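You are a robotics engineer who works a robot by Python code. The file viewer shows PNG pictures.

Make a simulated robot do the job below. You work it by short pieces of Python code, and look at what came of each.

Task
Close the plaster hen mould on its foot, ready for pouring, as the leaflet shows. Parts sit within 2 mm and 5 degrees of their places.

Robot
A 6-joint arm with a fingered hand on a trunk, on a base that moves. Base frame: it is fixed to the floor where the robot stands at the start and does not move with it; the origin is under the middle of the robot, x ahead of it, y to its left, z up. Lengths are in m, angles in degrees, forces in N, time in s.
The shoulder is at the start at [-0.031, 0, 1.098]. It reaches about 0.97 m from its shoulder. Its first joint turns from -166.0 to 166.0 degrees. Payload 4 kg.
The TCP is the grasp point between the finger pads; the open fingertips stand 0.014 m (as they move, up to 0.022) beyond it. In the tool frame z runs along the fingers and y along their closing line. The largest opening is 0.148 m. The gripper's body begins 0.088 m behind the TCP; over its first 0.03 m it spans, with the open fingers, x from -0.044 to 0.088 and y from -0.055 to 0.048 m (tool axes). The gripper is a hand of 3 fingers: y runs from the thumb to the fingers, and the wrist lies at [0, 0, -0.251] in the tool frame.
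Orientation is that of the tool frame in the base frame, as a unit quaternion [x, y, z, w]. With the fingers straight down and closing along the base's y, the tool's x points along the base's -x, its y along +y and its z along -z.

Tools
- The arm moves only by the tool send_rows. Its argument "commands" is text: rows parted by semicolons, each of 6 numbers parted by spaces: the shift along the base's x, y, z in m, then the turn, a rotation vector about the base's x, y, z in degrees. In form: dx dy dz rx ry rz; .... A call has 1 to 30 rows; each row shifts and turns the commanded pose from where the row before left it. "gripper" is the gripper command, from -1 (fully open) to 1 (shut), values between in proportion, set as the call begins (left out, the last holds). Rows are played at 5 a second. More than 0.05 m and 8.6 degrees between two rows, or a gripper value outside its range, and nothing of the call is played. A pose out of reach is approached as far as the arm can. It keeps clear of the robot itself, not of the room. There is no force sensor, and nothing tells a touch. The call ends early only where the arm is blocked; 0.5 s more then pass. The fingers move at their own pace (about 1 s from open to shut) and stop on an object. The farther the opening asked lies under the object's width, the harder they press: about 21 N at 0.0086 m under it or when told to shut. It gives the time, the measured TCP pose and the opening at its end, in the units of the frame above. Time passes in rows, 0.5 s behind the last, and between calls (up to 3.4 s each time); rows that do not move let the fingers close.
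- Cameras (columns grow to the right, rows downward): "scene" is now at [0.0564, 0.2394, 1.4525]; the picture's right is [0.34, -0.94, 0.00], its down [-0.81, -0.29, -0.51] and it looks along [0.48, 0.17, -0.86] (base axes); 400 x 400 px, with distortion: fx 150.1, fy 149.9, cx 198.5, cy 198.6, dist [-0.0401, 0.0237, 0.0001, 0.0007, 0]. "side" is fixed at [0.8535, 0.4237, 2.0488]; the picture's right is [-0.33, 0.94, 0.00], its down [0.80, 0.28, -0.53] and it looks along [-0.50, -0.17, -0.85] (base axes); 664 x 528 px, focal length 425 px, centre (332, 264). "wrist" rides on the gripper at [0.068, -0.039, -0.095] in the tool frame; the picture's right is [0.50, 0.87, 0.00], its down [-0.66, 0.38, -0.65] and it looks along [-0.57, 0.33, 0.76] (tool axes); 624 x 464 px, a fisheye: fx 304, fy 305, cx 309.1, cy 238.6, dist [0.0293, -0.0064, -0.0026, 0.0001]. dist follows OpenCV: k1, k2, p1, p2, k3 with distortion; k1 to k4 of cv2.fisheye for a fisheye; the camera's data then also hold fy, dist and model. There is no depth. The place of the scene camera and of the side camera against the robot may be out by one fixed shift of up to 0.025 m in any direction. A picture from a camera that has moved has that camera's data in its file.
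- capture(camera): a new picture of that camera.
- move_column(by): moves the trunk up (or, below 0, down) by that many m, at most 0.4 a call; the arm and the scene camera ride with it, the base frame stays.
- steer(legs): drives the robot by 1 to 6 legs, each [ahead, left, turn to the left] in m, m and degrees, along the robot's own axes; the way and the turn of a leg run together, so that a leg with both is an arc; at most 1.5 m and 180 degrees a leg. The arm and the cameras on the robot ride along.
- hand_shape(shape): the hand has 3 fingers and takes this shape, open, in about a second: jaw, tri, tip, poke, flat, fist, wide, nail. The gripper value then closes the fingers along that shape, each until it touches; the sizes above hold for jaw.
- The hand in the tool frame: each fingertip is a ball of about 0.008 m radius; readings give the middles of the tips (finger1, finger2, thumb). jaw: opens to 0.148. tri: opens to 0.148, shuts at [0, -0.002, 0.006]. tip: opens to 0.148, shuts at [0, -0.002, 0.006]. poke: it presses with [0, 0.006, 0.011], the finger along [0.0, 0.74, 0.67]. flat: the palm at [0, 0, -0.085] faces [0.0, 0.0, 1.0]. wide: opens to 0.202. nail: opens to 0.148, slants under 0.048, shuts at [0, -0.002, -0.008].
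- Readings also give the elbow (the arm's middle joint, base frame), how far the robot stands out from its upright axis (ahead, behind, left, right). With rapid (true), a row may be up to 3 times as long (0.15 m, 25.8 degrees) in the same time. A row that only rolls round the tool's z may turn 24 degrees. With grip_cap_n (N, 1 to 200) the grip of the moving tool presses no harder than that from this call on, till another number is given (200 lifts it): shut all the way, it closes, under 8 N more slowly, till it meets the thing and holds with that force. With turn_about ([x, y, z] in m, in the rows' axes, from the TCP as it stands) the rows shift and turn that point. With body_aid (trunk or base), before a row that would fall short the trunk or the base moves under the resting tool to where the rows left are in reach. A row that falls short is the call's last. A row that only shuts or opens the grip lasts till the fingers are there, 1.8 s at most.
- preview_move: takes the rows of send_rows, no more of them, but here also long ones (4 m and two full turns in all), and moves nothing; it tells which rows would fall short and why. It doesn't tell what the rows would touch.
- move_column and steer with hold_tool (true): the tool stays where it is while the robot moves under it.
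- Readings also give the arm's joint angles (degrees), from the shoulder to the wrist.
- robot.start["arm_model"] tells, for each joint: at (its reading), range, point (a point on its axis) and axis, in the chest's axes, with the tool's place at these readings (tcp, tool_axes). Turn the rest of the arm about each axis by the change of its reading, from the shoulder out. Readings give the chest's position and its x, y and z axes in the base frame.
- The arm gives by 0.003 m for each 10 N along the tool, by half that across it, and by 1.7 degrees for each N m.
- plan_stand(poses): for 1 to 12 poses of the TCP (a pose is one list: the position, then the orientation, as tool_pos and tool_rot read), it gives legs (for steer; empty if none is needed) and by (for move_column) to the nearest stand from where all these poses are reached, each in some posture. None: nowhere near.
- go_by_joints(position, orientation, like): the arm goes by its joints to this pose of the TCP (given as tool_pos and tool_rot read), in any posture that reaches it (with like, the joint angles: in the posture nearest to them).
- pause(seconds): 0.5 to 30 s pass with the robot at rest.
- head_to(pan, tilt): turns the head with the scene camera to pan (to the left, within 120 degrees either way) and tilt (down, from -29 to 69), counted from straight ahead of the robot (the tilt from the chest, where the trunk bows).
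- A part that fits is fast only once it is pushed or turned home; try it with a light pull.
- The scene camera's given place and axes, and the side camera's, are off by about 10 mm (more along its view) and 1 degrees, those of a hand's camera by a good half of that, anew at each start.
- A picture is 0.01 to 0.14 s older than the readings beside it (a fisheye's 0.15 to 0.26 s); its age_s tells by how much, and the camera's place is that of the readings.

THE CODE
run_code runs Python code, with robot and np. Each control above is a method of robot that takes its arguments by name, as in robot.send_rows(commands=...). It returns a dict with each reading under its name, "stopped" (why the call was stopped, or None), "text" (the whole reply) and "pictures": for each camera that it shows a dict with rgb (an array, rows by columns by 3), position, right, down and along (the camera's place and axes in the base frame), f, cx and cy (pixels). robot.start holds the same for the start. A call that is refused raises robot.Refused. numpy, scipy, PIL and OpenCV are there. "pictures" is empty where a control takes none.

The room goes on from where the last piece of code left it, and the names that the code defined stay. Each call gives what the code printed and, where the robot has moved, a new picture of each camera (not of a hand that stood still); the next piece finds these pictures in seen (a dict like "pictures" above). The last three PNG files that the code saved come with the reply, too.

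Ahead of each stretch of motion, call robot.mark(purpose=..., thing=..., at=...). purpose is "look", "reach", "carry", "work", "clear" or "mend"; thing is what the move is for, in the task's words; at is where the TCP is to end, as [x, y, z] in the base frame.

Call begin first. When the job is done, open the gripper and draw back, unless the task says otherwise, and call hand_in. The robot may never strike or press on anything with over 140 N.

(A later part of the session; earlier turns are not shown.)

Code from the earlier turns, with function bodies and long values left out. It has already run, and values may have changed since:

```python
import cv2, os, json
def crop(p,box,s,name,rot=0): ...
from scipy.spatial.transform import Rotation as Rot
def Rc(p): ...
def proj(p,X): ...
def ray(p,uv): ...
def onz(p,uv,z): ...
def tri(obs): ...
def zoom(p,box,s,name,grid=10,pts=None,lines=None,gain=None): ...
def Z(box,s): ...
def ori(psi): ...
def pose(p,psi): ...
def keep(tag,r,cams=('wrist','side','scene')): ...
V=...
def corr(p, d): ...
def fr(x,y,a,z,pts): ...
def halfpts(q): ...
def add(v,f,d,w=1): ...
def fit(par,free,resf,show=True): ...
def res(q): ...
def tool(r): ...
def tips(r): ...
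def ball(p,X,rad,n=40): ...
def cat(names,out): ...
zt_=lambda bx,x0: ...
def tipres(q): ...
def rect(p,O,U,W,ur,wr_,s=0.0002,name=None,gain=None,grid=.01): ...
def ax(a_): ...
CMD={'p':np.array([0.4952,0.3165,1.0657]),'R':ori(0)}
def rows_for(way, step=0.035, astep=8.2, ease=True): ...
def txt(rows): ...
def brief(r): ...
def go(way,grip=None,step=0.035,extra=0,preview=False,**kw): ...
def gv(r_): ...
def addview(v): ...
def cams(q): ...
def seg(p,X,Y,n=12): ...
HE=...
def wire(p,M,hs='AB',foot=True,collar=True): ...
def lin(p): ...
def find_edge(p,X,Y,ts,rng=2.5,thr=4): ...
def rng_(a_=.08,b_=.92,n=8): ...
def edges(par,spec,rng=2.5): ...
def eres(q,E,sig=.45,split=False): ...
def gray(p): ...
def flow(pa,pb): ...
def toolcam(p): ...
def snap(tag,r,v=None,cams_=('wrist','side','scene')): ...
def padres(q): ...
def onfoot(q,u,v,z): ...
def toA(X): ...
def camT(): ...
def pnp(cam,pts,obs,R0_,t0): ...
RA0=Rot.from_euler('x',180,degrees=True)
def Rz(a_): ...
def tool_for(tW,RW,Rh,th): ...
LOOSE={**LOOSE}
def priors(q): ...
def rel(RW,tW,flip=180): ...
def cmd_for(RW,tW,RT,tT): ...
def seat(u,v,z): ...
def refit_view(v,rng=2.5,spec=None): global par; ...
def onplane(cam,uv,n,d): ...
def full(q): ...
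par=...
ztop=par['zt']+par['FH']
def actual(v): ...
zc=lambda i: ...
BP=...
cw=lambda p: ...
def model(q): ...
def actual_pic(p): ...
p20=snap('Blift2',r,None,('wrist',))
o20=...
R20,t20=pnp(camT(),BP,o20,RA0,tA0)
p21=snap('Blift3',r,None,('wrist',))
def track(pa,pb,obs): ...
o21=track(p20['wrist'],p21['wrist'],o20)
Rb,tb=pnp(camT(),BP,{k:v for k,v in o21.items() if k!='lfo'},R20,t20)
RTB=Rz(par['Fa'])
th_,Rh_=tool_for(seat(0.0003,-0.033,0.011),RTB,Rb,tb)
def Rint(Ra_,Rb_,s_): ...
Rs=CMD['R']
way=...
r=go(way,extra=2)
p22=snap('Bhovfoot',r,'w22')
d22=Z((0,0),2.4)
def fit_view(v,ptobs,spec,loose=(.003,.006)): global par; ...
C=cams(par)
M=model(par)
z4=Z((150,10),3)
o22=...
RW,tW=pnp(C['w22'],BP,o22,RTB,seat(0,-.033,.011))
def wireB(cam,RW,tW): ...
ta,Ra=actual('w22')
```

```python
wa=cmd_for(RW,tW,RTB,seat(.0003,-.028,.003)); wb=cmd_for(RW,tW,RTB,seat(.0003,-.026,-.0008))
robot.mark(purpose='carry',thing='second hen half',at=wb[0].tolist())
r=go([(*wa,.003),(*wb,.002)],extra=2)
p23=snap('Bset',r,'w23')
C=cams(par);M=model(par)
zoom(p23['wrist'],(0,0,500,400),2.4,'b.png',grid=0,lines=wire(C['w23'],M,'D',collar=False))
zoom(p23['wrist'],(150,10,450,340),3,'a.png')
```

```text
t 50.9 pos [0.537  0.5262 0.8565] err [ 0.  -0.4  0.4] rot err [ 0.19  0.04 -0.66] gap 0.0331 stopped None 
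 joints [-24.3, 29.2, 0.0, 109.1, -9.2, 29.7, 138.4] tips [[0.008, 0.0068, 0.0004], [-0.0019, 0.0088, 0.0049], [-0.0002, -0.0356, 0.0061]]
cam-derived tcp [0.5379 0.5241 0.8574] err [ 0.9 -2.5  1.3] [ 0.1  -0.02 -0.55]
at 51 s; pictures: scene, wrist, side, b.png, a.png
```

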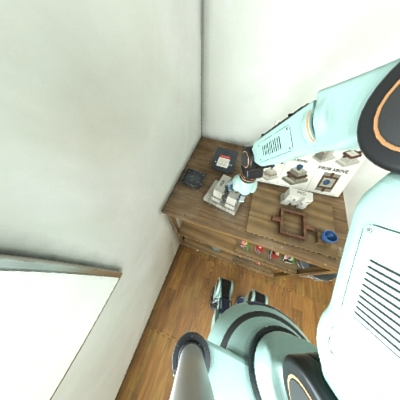

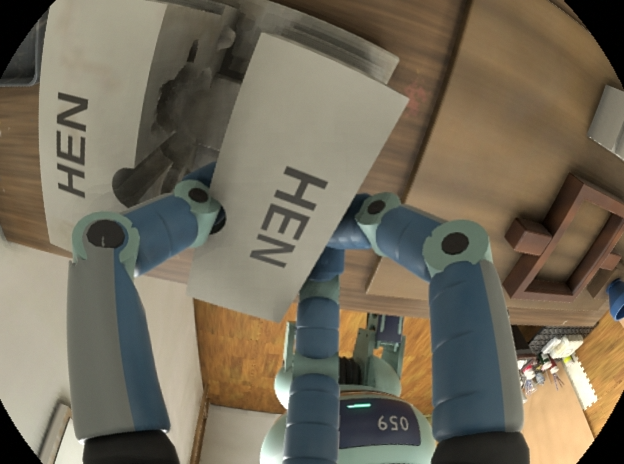

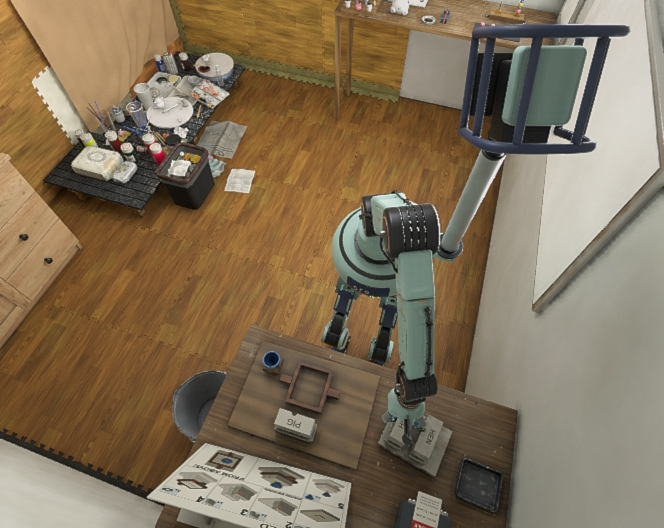

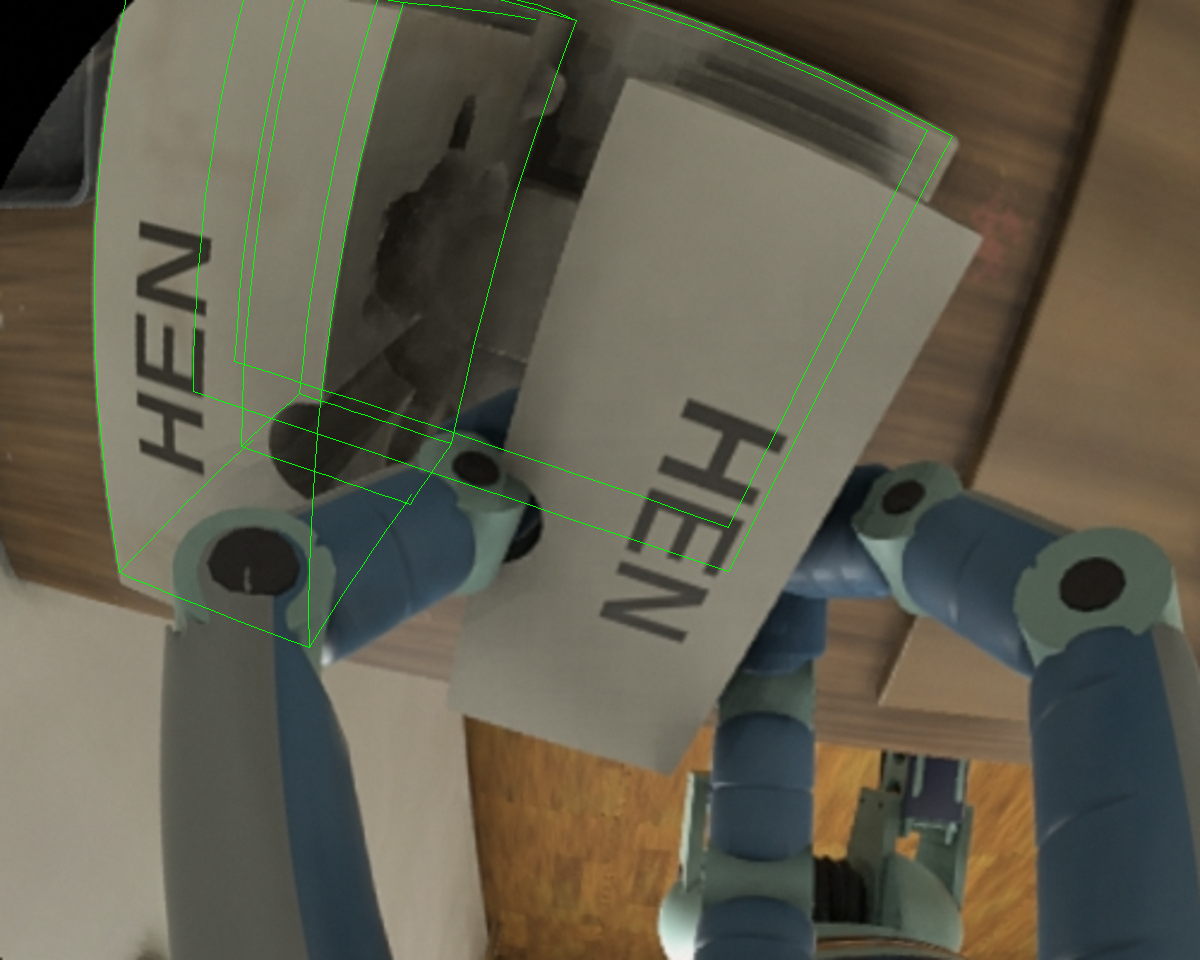

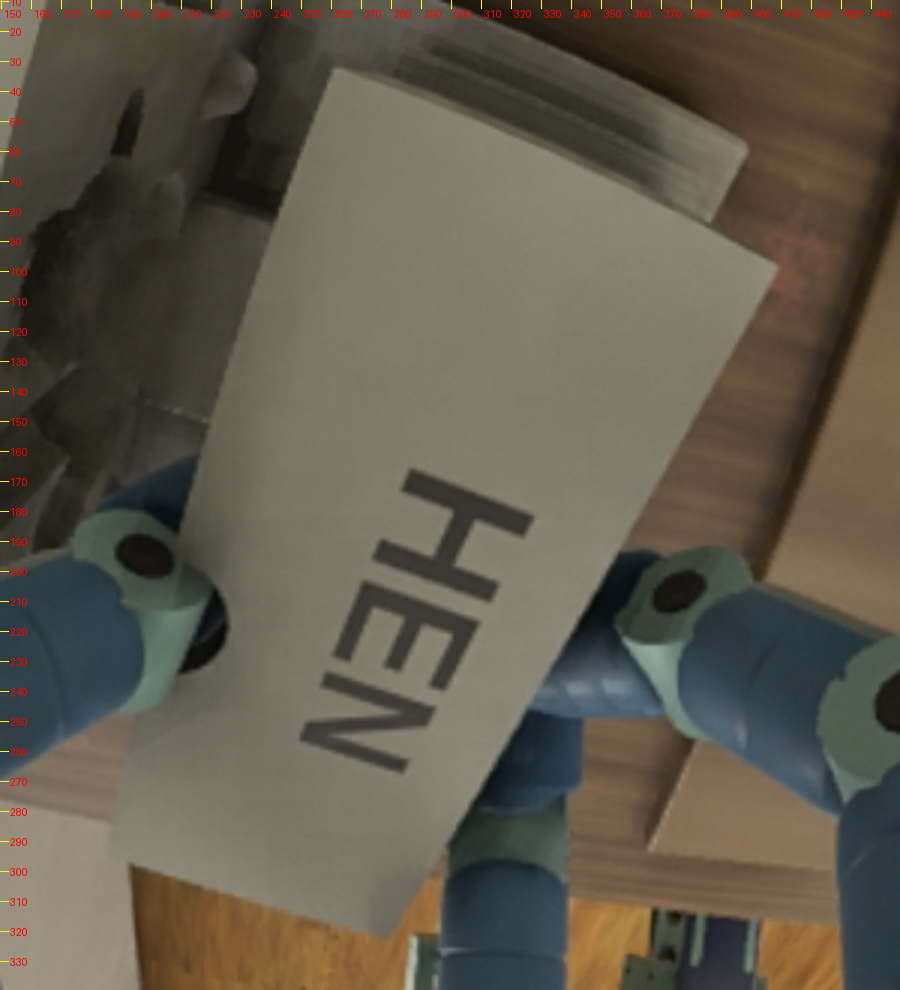

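```python
# letter corners of the first half as landmarks, and corners of the foot
_model3=model
def model(q):
    M=_model3(q)
    for h in 'DE':
        for k in('h1','h2','n1','n2'):
            M[h+k]=fr(q[h+'x'],q[h+'y'],q[h+'a'],q['zt']+q['FH']+q[h+'z'],[np.r_[BP[k][:2],q['H']]])[0]
    return M
fit_view('w22',dict(Dtni=d22(320,56),Dtno=d22(88,55),Dtfo=d22(136,594),Ft4=d22(888,108),Dh1=d22(200,485),Dh2=d22(143,471),Dn1=d22(186,268),Dn2=d22(122,263)),[('Dtno','Dtni',.2,.9),('Dtno','Dtfo'),('Dtni','Dtfi',.03,.45),('Ft3','Ft4',.5,.95)])
fit_view('w23',dict(Dtfo=d22(120,581),Ft4=d22(959,141),Dh1=d22(205,475),Dh2=d22(141,455),Dn1=d22(213,237),Dn2=d22(140,221)),[('Dtno','Dtfo',.15,.95),('Dtni','Dtfi',.03,.45),('Ft3','Ft4',.55,.95),('Ft4','Ft1',.02,.12)])
C=cams(par);M=model(par)
o23=dict(tfi=z4(333,67),tfo=z4(780,268),tni=z4(108,855),tno=z4(389,938),h1=z4(411,467),h2=z4(534,517),n1=z4(298,739),n2=z4(403,775))
RW,tW=pnp(C['w23'],BP,o23,RTB,seat(0,-.026,0)); rel(RW,tW,0)
ta,Ra=actual('w23'); print((ta-CMD['p'])*1000)
print('thumb joint in foot frame',[fr(0,0,-par['Fa'],0,ta+Ra.apply(x)-seat(0,0,0))[0] for x in([0,-.0425,-.0144],[0,-.059,-.0442],[0,-.044,.006])])
zoom(p23['side'],(365,385,485,485),8,'c.png',grid=0,lines=wireB(C['sd'],RW,tW)[:4]+wire(C['sd'],M,'D',False,False)[:4])
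```

```text
rms 1.1084481024049 w22_0=0.0021(0.0002) w22_1=-0.0028(0.0004) w22_2=0.0012(0.0005) w22_3=-0.0099(0.0024) w22_4=-0.0063(0.0031) w22_5=-0.0078(0.0031)
[-0.1 -0.3 -0.2 -0.9  0.3 -0.3  2.4 -0.4  0.5 -1.2  0.4 -2.3  0.   0.2  0.4 -2. ] [('Dtno', 'Dtni', 8, 0.28, 0.86), ('Dtno', 'Dtfo', 8, 0.11, 0.37), ('Dtni', 'Dtfi', 8, -0.05, 0.14), ('Ft3', 'Ft4', 6, 0.17, 0.15)]
rms 0.9602027324391483 w23_0=-0.0003(0.0002) w23_1=-0.0027(0.0005) w23_2=0.0011(0.0003) w23_3=-0.0060(0.0038) w23_4=-0.0060(0.0013) w23_5=-0.0032(0.0022)
[ 0.5  0.5  1.  -0.6  0.6 -1.2  0.5 -3.2  0.3 -1.5  0.4 -2.8] [('Dtno', 'Dtfo', 8, 0.15, 0.49), ('Dtni', 'Dtfi', 8, -0.04, 0.12), ('Ft3', 'Ft4', 6, 0.16, 0.1), ('Ft4', 'Ft1', 8, -0.01, 0.05)]
pnp rms 0.42353738641460864 sd [0.0002 0.0004 0.0002 0.005  0.0025 0.0009]
in foot frame (mm) [ -0.78 -25.17  -0.28] turn [ 0.29  0.35 -0.44]
[ 1.6261 -1.2828 -0.738 ]
thumb joint in foot frame [array([-0.01  , -0.0226,  0.0873]), array([-0.01  , -0.0072,  0.1176]), array([-0.0085, -0.0205,  0.067 ])]
at 51 s; pictures: c.png
```

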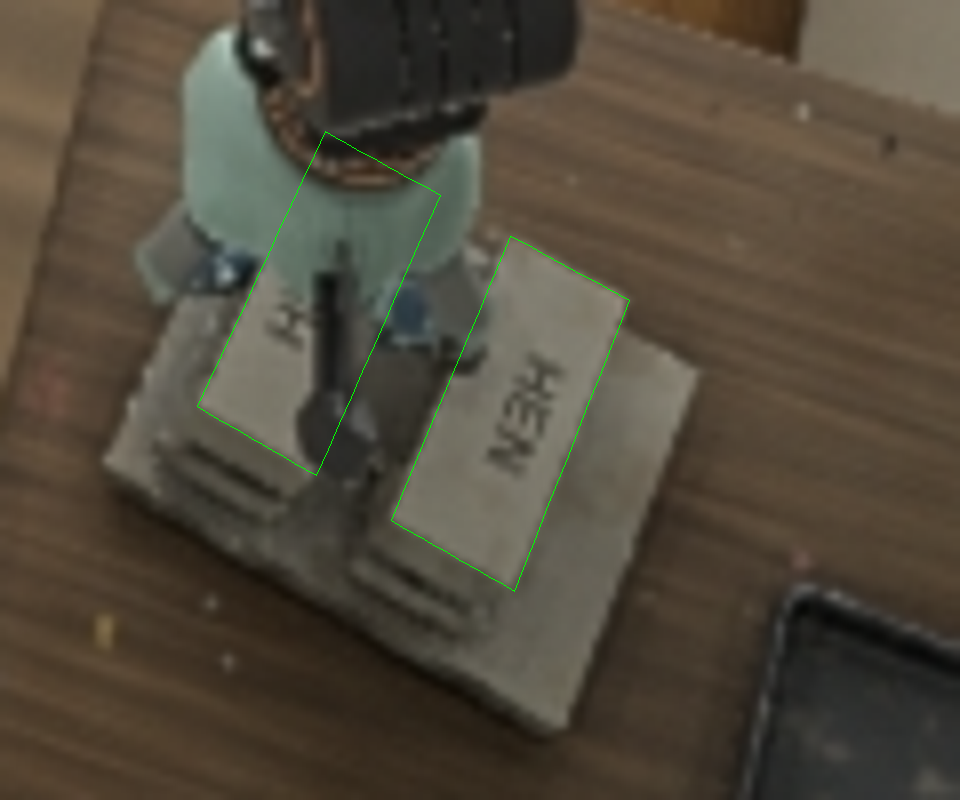

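```python
robot.mark(purpose='clear',thing='second hen half',at=(CMD['p']+[0,0,.04]).tolist())
r=go([],grip=gv(.046),extra=2)
p24=snap('Brel',r,None,('wrist',))
zoom(p24['wrist'],(0,0,500,400),2.4,'a.png',grid=0)
tp=np.array(r['fingertips']); print(np.hypot(tp[:,0],tp[:,1]))
assert np.all(np.hypot(tp[:,0],tp[:,1])>.041)
r=go([(CMD['p']+[0,0,.04],CMD['R'],.01)],extra=1)
p25=snap('Bup',r,'w25')
C=cams(par);M=model(par)
zoom(p25['wrist'],(0,0,500,400),2.4,'b.png',grid=0,lines=wire(C['w25'],M,'D',collar=False)+wireB(C['w25'],RW,tW))
```

```text
t 52.5 pos [0.5379 0.5256 0.8554] err [ 0.9 -1.  -0.7] rot err [ 0.15 -0.19 -0.44] gap 0.0762 stopped None 
 joints [-24.2, 29.3, 0.0, 109.3, -9.2, 29.3, 138.4] tips [[0.0386, 0.0222, 0.0052], [-0.0397, 0.023, 0.0065], [-0.0003, -0.0462, 0.0058]]
cam-derived tcp [0.5378 0.5246 0.8557] err [ 0.8 -2.  -0.4] [ 0.18 -0.18 -0.55]
[0.0445 0.0459 0.0462]
t 53.8 pos [0.5374 0.5251 0.8955] err [ 0.4 -1.5 -0.6] rot err [ 0.15 -0.19 -0.44] gap 0.0761 stopped None 
 joints [-24.5, 24.7, 0.0, 108.8, -8.1, 34.3, 137.4] tips [[0.0386, 0.0222, 0.0052], [-0.0397, 0.023, 0.0065], [-0.0003, -0.0462, 0.0058]]
cam-derived tcp [0.5385 0.5254 0.8948] err [ 1.5 -1.2 -1.3] [ 0.19 -0.28 -0.53]
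at 54 s; pictures: scene, wrist, side, a.png, b.png
```

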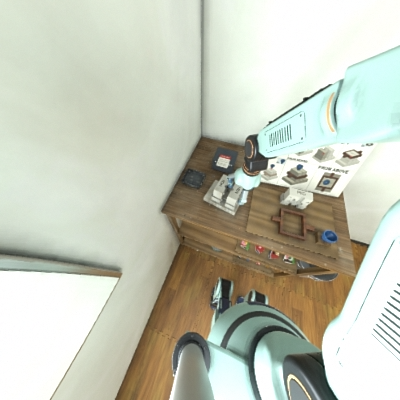

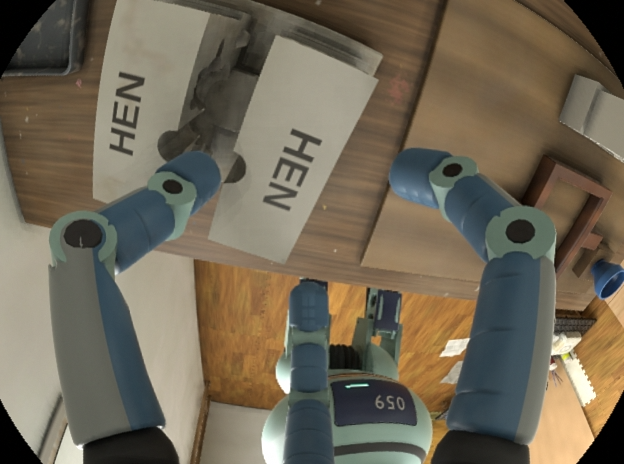

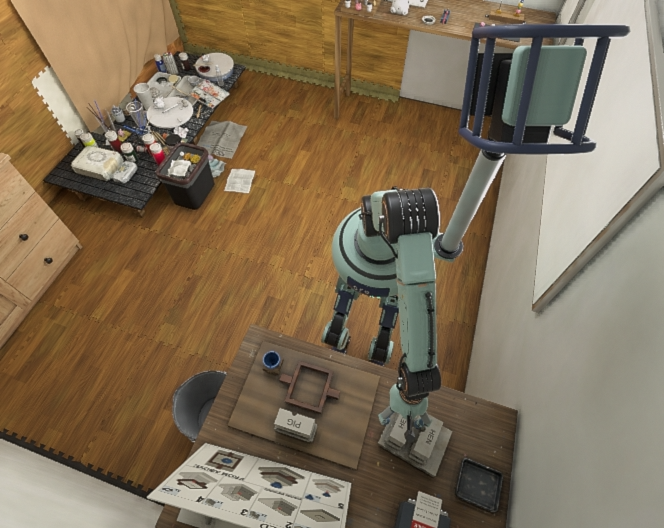

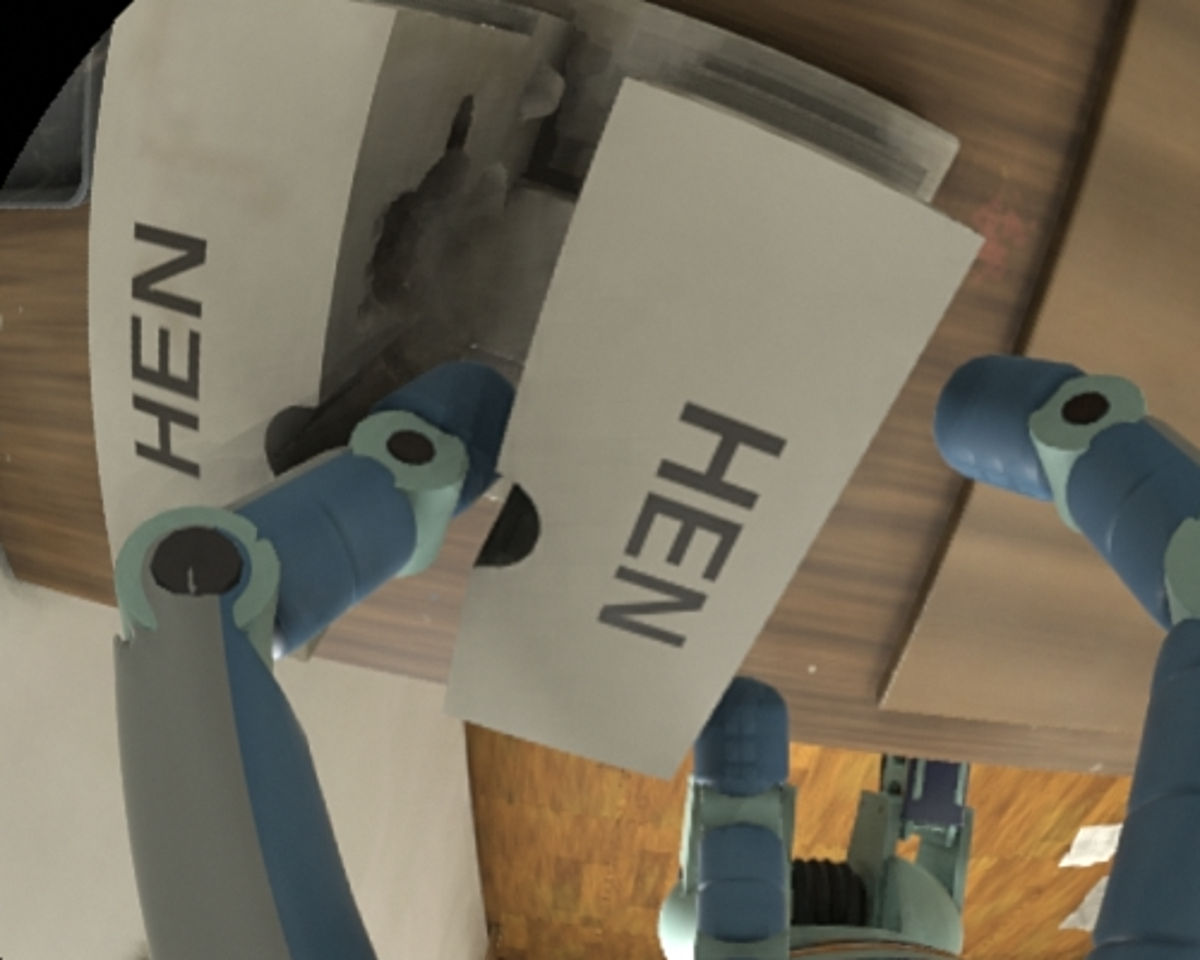

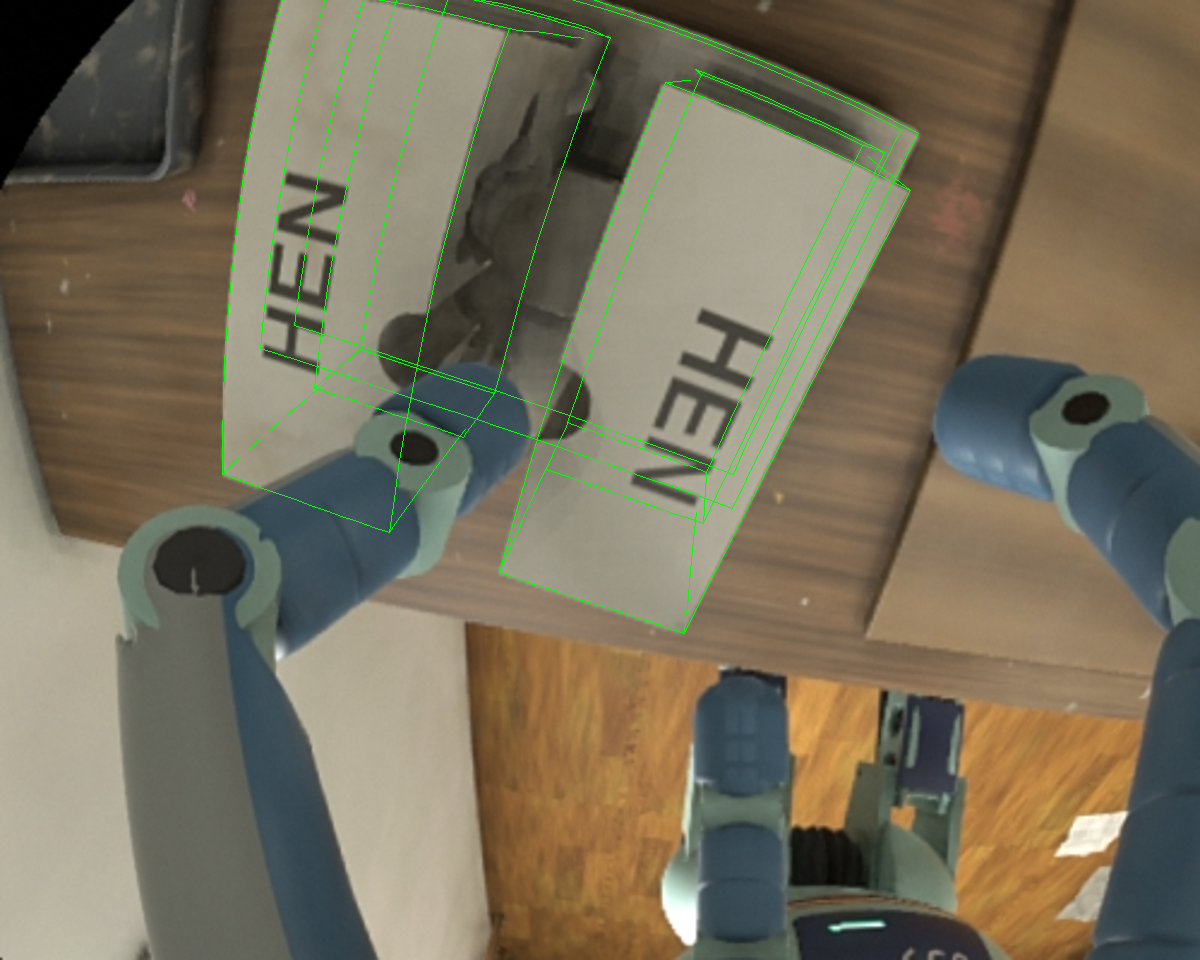

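```python
par.update(Ex=float(tW[0]),Ey=float(tW[1]),Ea=par['Fa']-.44)
def both(v,spec,extra=(),fixD=False,loose=(.003,.004)):
    global par
    LOOSE[v]=loose
    fr_=[f'{v}_{i}' for i in range(6)]+['Ex','Ey','Ea']+([] if fixD else ['Dx','Dy','Da'])+list(extra)
    p0=dict(par)
    for it in range(3):
        Ev=edges(par,{v:spec},3.5 if it==0 else 2)
        par=fit(par,fr_,lambda q:np.r_[priors(q),eres(q,Ev,.3),[(q[k]-p0[k])/(.002 if k[1]!='a' else 1.5) for k in('Dx','Dy','Da')]],show=it==2)
    print([(e_[1],e_[2],len(r_),float(round(r_.mean(),2)),float(round(r_.std(),2))) for e_,r_ in zip(Ev,eres(par,Ev,1,True))])
    rel(Rz(par['Da']),np.array([par['Dx'],par['Dy'],ztop])); rel(Rz(par['Ea']),np.array([par['Ex'],par['Ey'],ztop]),0)
parD=dict(par)
both('w25',[('Dtno','Dtfo',.1,.95),('Dtni','Dtfi',.03,.45),('Dtno','Dtni',.55,.95),('Ft3','Ft4',.5,.95),('Ft4','Ft1',.02,.1),('Etno','Etni'),('Etfo','Etno'),('Etfi','Etfo'),('Etni','Etfi',.55,.97)])
C=cams(par);M=model(par)
rect(C['w25'],seat(0,0,par['H']),ax(par['Fa']),ax(par['Fa']+90),(-.07,.07),(-.08,.055),s=.00014,name='a.png')
ta,Ra=actual('w25'); print((ta-CMD['p'])*1000,(Ra*CMD['R'].inv()).as_rotvec(degrees=True))
```

```text
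rms 0.6761795536907503 w25_0=0.0001(0.0005) w25_1=0.0010(0.0005) w25_2=0.0008(0.0002) w25_3=0.0041(0.0021) w25_4=-0.0030(0.0025) w25_5=-0.0020(0.0026) Ex=0.5581(0.0002) Ey=0.5615(0.0003) Ea=-10.9956(0.1765) Dx=0.5632(0.0003) Dy=0.5871(0.0003) Da=169.7705(0.2007)
[('Dtno', 'Dtfo', 8, 0.05, 0.1), ('Dtni', 'Dtfi', 8, -0.04, 0.13), ('Dtno', 'Dtni', 5, -0.0, 0.13), ('Ft3', 'Ft4', 7, 0.0, 0.11), ('Ft4', 'Ft1', 8, 0.0, 0.07), ('Etno', 'Etni', 8, 0.03, 0.11), ('Etfo', 'Etno', 8, -0.01, 0.16), ('Etfi', 'Etfo', 8, 0.02, 0.2), ('Etni', 'Etfi', 8, -0.02, 0.09)]
in foot frame (mm) [-0.92  0.8   0.  ] turn [0.   0.   0.29]
in foot frame (mm) [ -1.32 -25.25   0.  ] turn [ 0.    0.   -0.47]
[ 0.5289 -1.1631 -1.6264] [ 0.4479 -0.4599 -0.5435]
at 54 s; pictures: a.png
```

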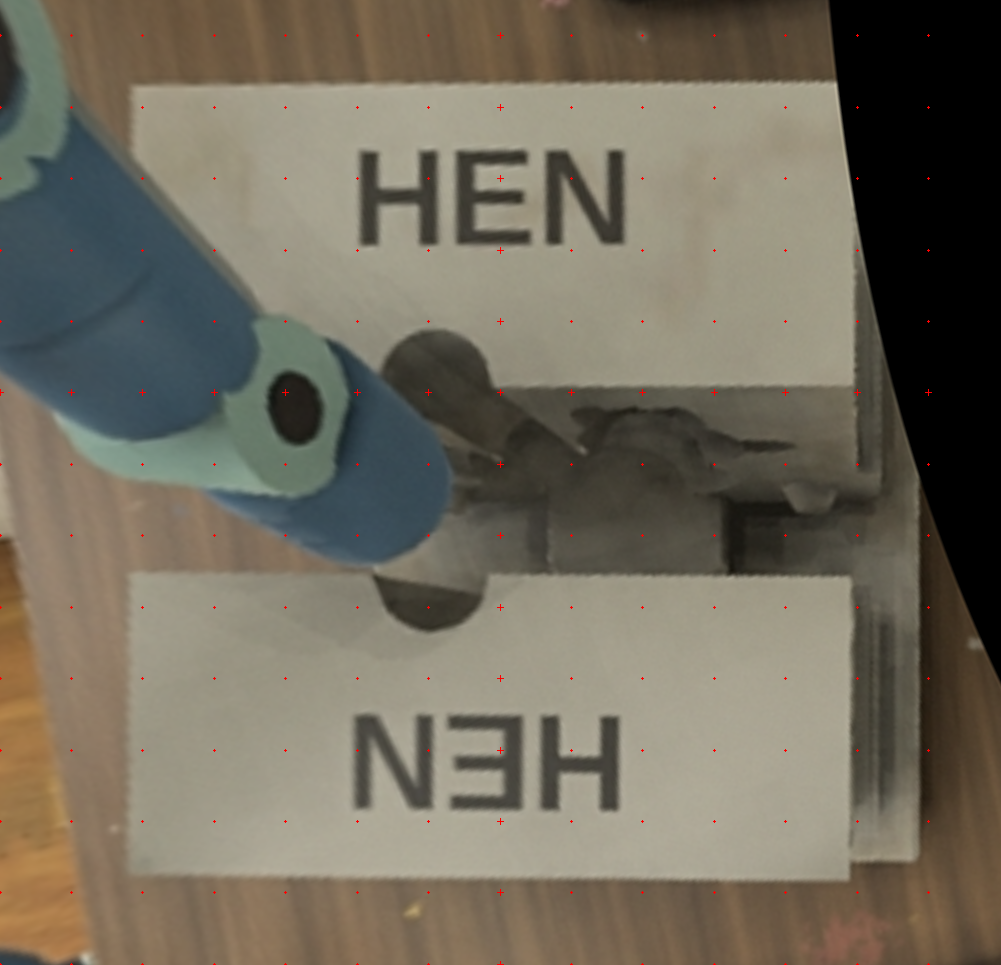

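```python
RP=ori(par['Fa']-180)
def thumb_at(u,v,z): return seat(u,v,z)-RP.apply([0,-.082,.006])
wa=cmd_for(Ra,ta,RP,thumb_at(-.0004,-.06,.112)); wb=cmd_for(Ra,ta,RP,thumb_at(-.0004,-.092,.092)); wc=cmd_for(Ra,ta,RP,thumb_at(-.0004,-.0885,.017))
robot.mark(purpose='reach',thing='second hen half',at=wc[0].tolist())
r=go([(CMD['p']+[-.003,-.018,.008],CMD['R']),(*wa,.025),(*wb,.02),(*wc,.019)],grip=-1,extra=2)
p26=snap('Bpushpre',r,'w26')
C=cams(par);M=model(par)
zoom(p26['wrist'],(0,0,500,400),2.4,'b.png',grid=0,lines=wire(C['w26'],M,'E'))
zoom(p26['side'],(345,375,485,485),7,'c.png',grid=0)
```

```text
t 56.3 pos [0.5329 0.4178 0.8084] err [ 1.  -1.9 -0.2] rot err [ 0.17  0.29 -0.49] gap 0.1473 stopped None 
 joints [-11.5, 33.1, 0.0, 112.1, -4.3, 26.8, 115.2] tips [[0.0712, 0.0413, 0.0054], [-0.0708, 0.0404, 0.0058], [-0.0002, -0.0827, 0.0057]]
cam-derived tcp [0.5336 0.4177 0.8068] err [ 1.7 -2.  -1.9] [ 0.18  0.07 -0.28]
at 56 s; pictures: scene, wrist, side, b.png, c.png
```

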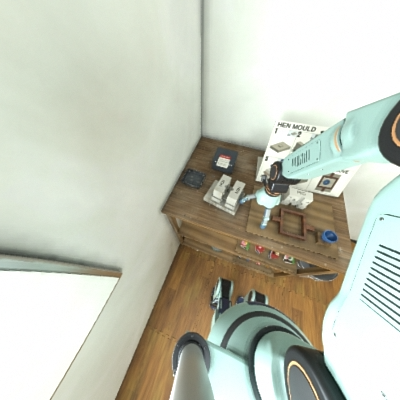

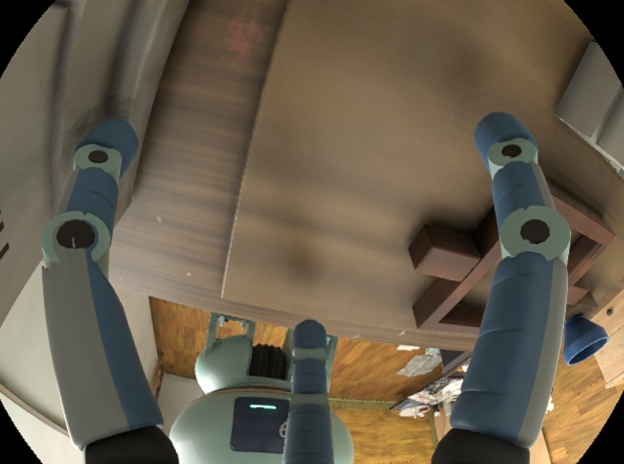

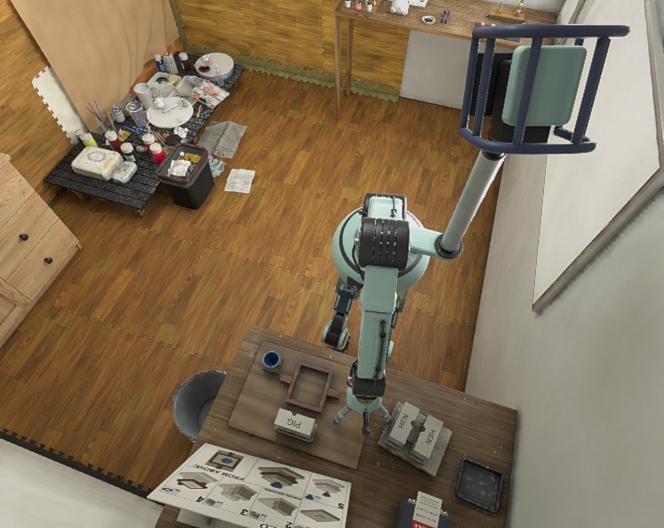

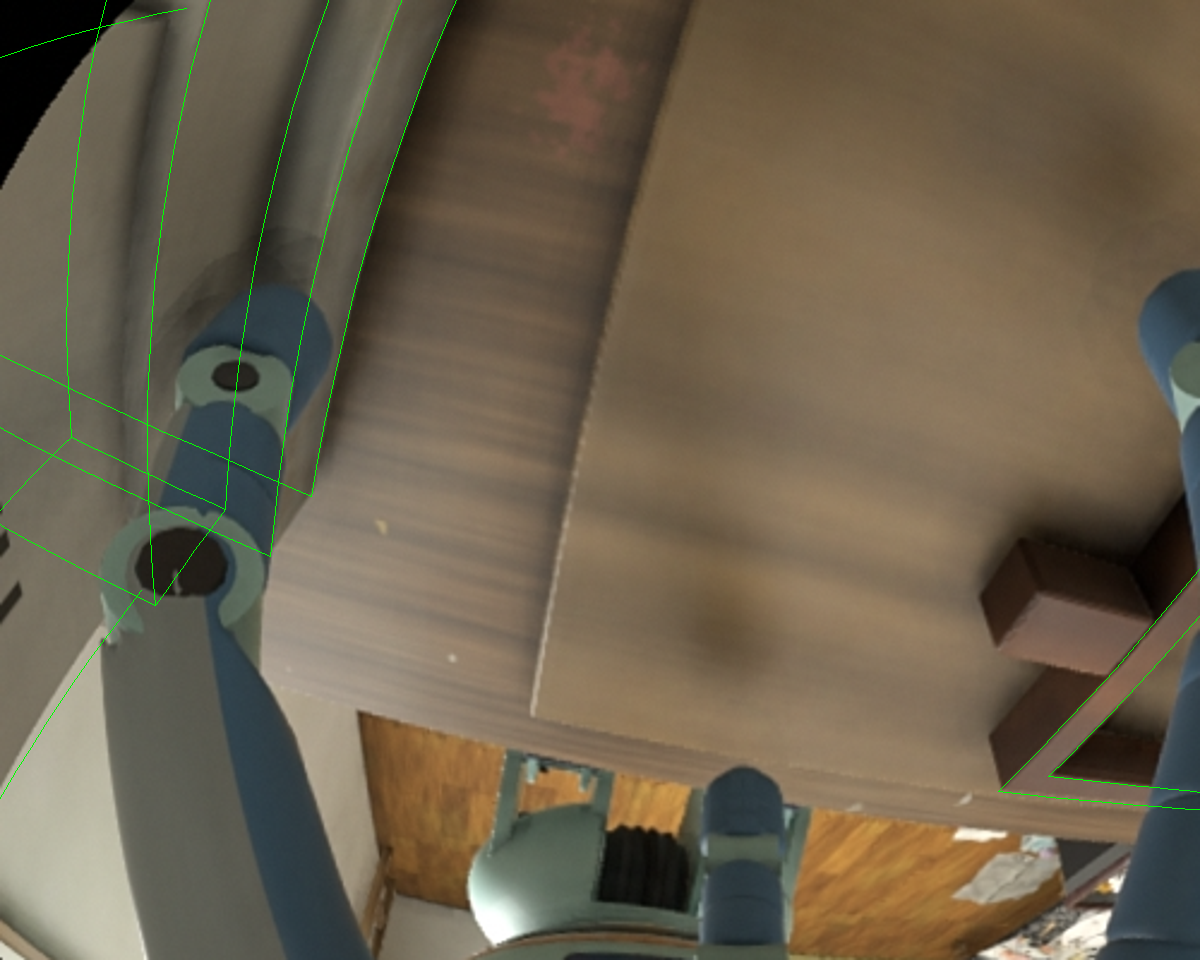

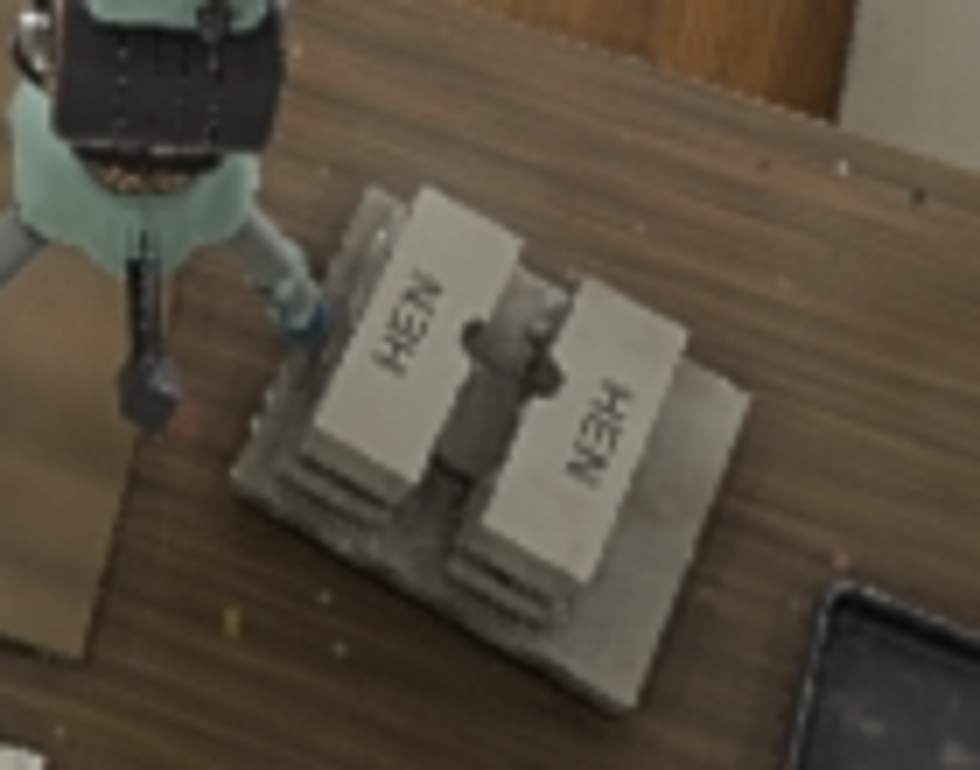

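```python
vdir=ax(par['Fa']+90); udir=ax(par['Fa'])
P0=CMD['p'].copy()
robot.mark(purpose='work',thing='second hen half',at=(P0+vdir*.035).tolist())
r=go([(P0+vdir*.024,CMD['R'],.004)],extra=1)
p27=snap('Bpush1',r,'w27')
def sidefit(p,show=True,fixF=True):
    global par
    V['sx']=(p,'side'); q=dict(par)
    spec=[('Etno','Etni'),('Etfo','Etno'),('Etfi','Etfo'),('Dtno','Dtni'),('Dtno','Dtfo'),('Dtfi','Dtfo'),('Ft2','Ft3'),('Ft3','Ft4')]
    for it in range(3):
        Ev=edges(q,{'sx':spec},1.6)
        q=fit(q,['Ex','Ey','Ea','Dx','Dy','Da'],lambda q:eres(q,Ev,.2),show=False)
    print([(e_[1],e_[2],len(r_),float(round(r_.mean(),2)),float(round(r_.std(),2))) for e_,r_ in zip(Ev,eres(q,Ev,1,True))])
    rel(Rz(q['Da']),np.array([q['Dx'],q['Dy'],ztop])); rel(Rz(q['Ea']),np.array([q['Ex'],q['Ey'],ztop]),0); V.pop('sx'); return q
_=sidefit(p26['side'])
s_=seat(-.001,-.010,0); par.update(Ex=s_[0],Ey=s_[1])
_=sidefit(p27['side'])
C=cams(par);M=model(par)
rect(corr(p26['side'],np.array([par[f'side{i}'] for i in range(6)])),seat(0,0,par['H']),udir,vdir,(-.09,.09),(-.11,.11),s=.00025,name='t1.png')
rect(corr(p27['side'],np.array([par[f'side{i}'] for i in range(6)])),seat(0,0,par['H']),udir,vdir,(-.09,.09),(-.11,.11),s=.00025,name='t2.png')
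cat(['t1.png','t2.png'],'a.png')
zoom(p27['wrist'],(0,0,500,400),2.4,'b.png',grid=0,lines=wire(C['w27'],M,'E'))
```

```text
t 57.9 pos [0.5375 0.4421 0.8069] err [ 1.2 -1.2 -1.7] rot err [ 0.17  0.29 -0.49] gap 0.1473 stopped None 
 joints [-14.2, 34.1, 0.0, 110.1, -5.0, 28.0, 118.5] tips [[0.0712, 0.0413, 0.0054], [-0.0708, 0.0404, 0.0058], [-0.0002, -0.0816, 0.0063]]
cam-derived tcp [0.5372 0.4421 0.8067] err [ 0.9 -1.2 -2. ] [ 0.18  0.08 -0.27]
[('Etno', 'Etni', 8, 0.0, 0.07), ('Etfo', 'Etno', 8, -0.0, 0.12), ('Etfi', 'Etfo', 8, 0.0, 0.05), ('Dtno', 'Dtni', 8, 0.02, 0.08), ('Dtno', 'Dtfo', 8, -0.0, 0.09), ('Dtfi', 'Dtfo', 8, 0.03, 0.07), ('Ft2', 'Ft3', 8, -0.04, 0.07), ('Ft3', 'Ft4', 8, 0.94, 0.58)]
in foot frame (mm) [-0.09 -0.22  0.  ] turn [ 0.    0.   -0.15]
in foot frame (mm) [ -0.5  -26.21   0.  ] turn [ 0.    0.   -0.75]
[('Etno', 'Etni', 8, -0.01, 0.09), ('Etfo', 'Etno', 8, -0.0, 0.09), ('Etfi', 'Etfo', 8, -0.01, 0.06), ('Dtno', 'Dtni', 8, 0.01, 0.07), ('Dtno', 'Dtfo', 8, -0.0, 0.1), ('Dtfi', 'Dtfo', 8, 0.01, 0.07), ('Ft2', 'Ft3', 8, -0.03, 0.07), ('Ft3', 'Ft4', 8, 0.91, 0.64)]
in foot frame (mm) [-0.11 -0.25  0.  ] turn [ 0.   0.  -0.1]
in foot frame (mm) [ -0.41 -11.53   0.  ] turn [ 0.   0.  -0.1]
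at 58 s; pictures: scene, wrist, side, a.png, b.png
```

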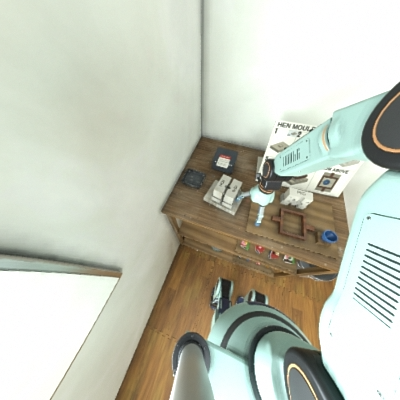

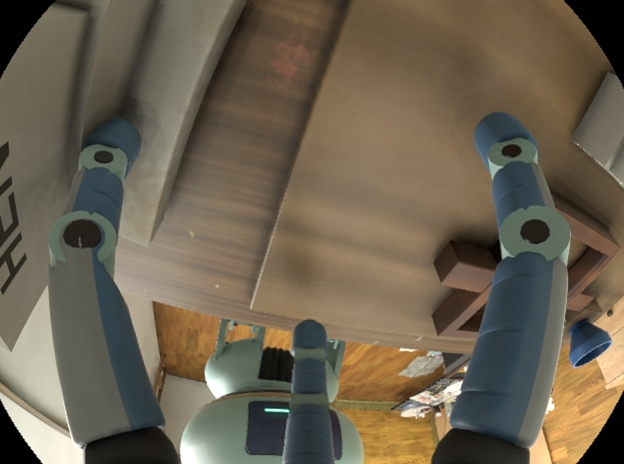

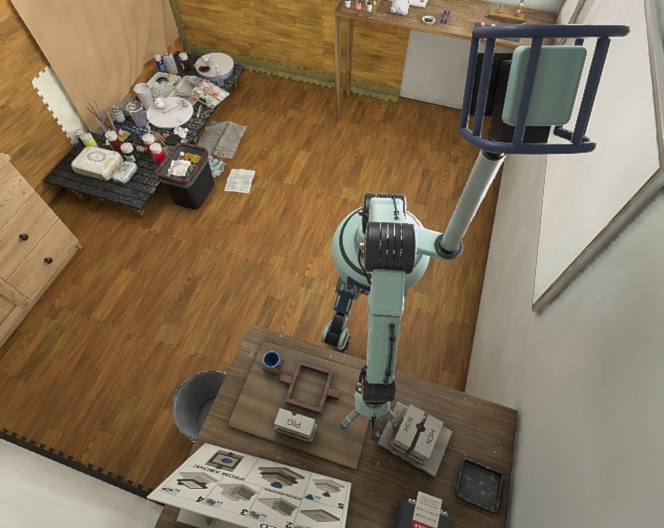

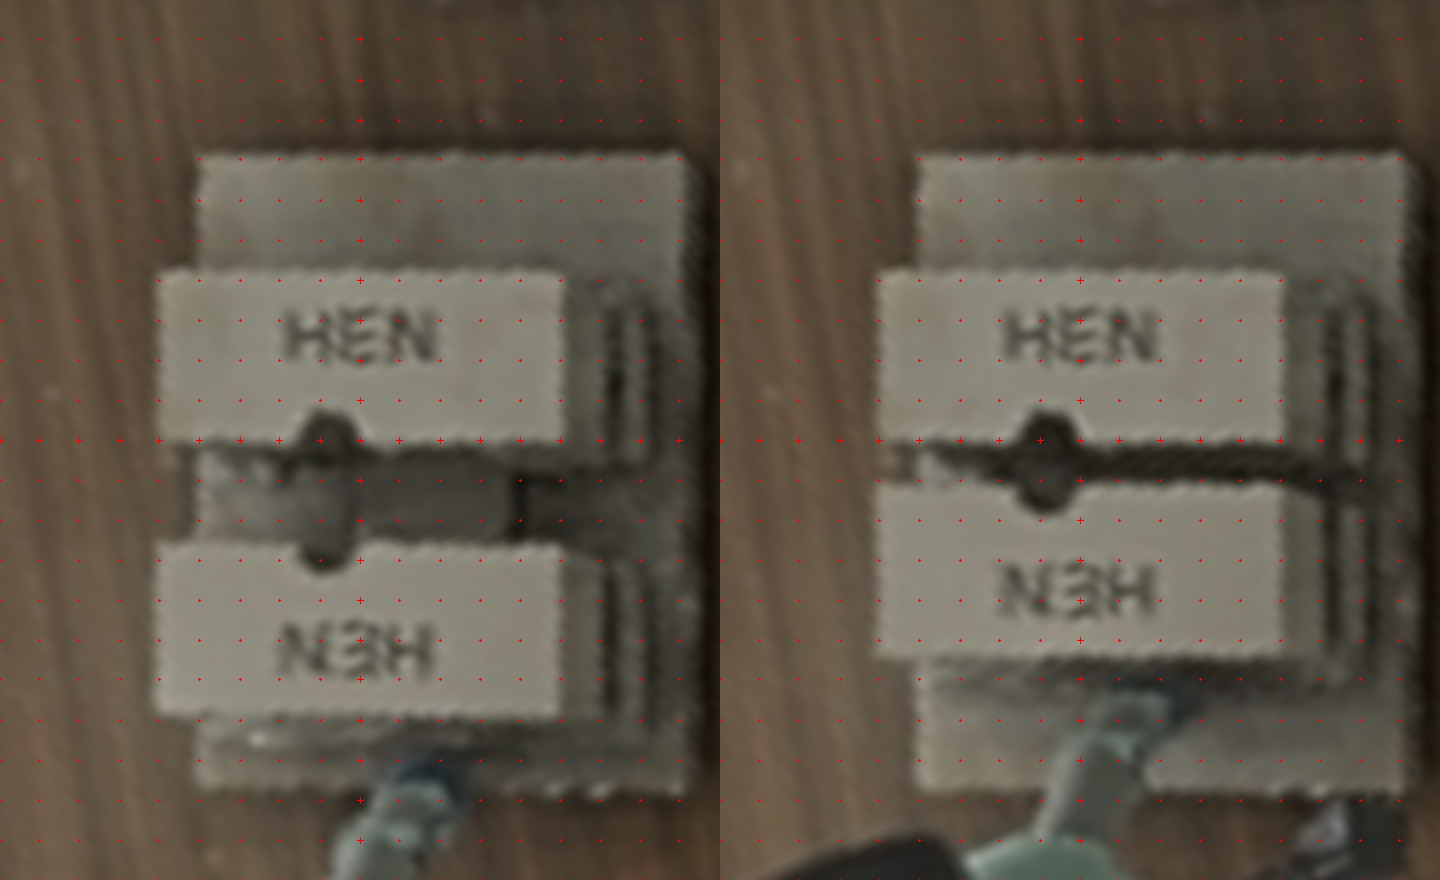

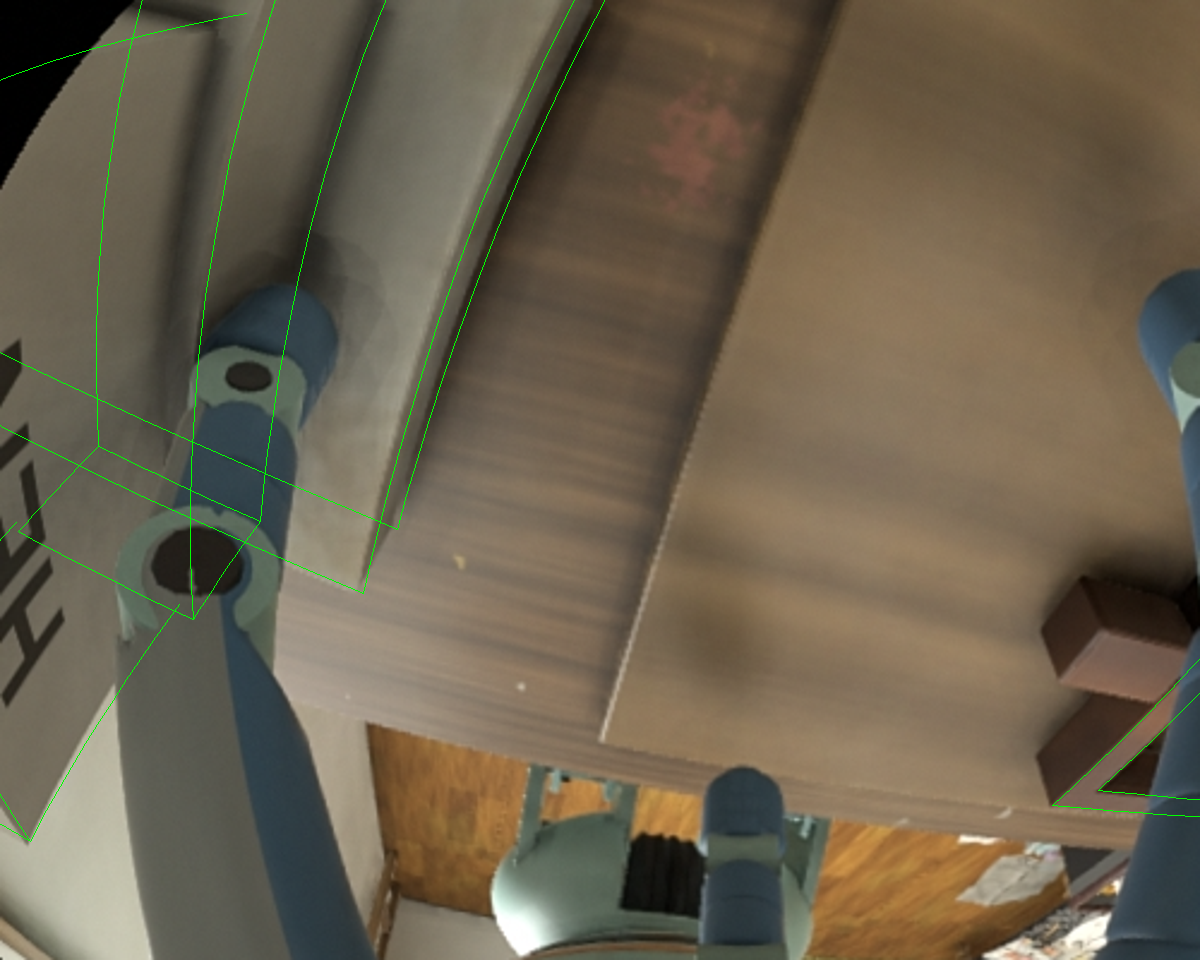

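```python
r=go([(P0+vdir*.030,CMD['R'],.003),(P0+vdir*.0362,CMD['R'],.0021)],extra=1)
p28=snap('Bpush2',r,'w28')
s_=seat(-.0004,-.0005,0); par.update(Ex=s_[0],Ey=s_[1],Ea=par['Fa']); s_=seat(0,0,0); par.update(Dx=s_[0],Dy=s_[1])
_=sidefit(p28['side'])
csd=lambda p:corr(p,np.array([par[f'side{i}'] for i in range(6)]))
rect(csd(p27['side']),seat(0,0,par['H']),udir,vdir,(-.09,.09),(-.11,.11),s=.00025,name='t1.png')
rect(csd(p28['side']),seat(0,0,par['H']),udir,vdir,(-.09,.09),(-.11,.11),s=.00025,name='t2.png')
cat(['t1.png','t2.png'],'a.png')
```

```text
t 59.3 pos [0.5382 0.4537 0.8083] err [-0.3 -1.6 -0.3] rot err [ 0.26  0.05 -0.37] gap 0.1474 stopped None 
 joints [-15.5, 34.4, 0.0, 109.1, -5.1, 28.6, 119.9] tips [[0.0712, 0.0413, 0.0054], [-0.0708, 0.0404, 0.0058], [-0.0002, -0.0816, 0.0063]]
cam-derived tcp [0.5385 0.4537 0.8082] err [-0.1 -1.6 -0.4] [ 0.24  0.07 -0.42]
[('Etno', 'Etni', 8, -0.01, 0.1), ('Etfo', 'Etno', 8, 0.0, 0.08), ('Etfi', 'Etfo', 8, -0.01, 0.05), ('Dtno', 'Dtni', 8, 0.02, 0.11), ('Dtno', 'Dtfo', 8, -0.0, 0.08), ('Dtfi', 'Dtfo', 8, 0.02, 0.08), ('Ft2', 'Ft3', 8, -0.03, 0.07), ('Ft3', 'Ft4', 8, 0.81, 0.75)]
in foot frame (mm) [-0.12 -0.22  0.  ] turn [ 0.    0.   -0.21]
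in foot frame (mm) [-0.32 -0.19  0.  ] turn [ 0.    0.   -0.79]
at 59 s; pictures: scene, wrist, side, a.png
```

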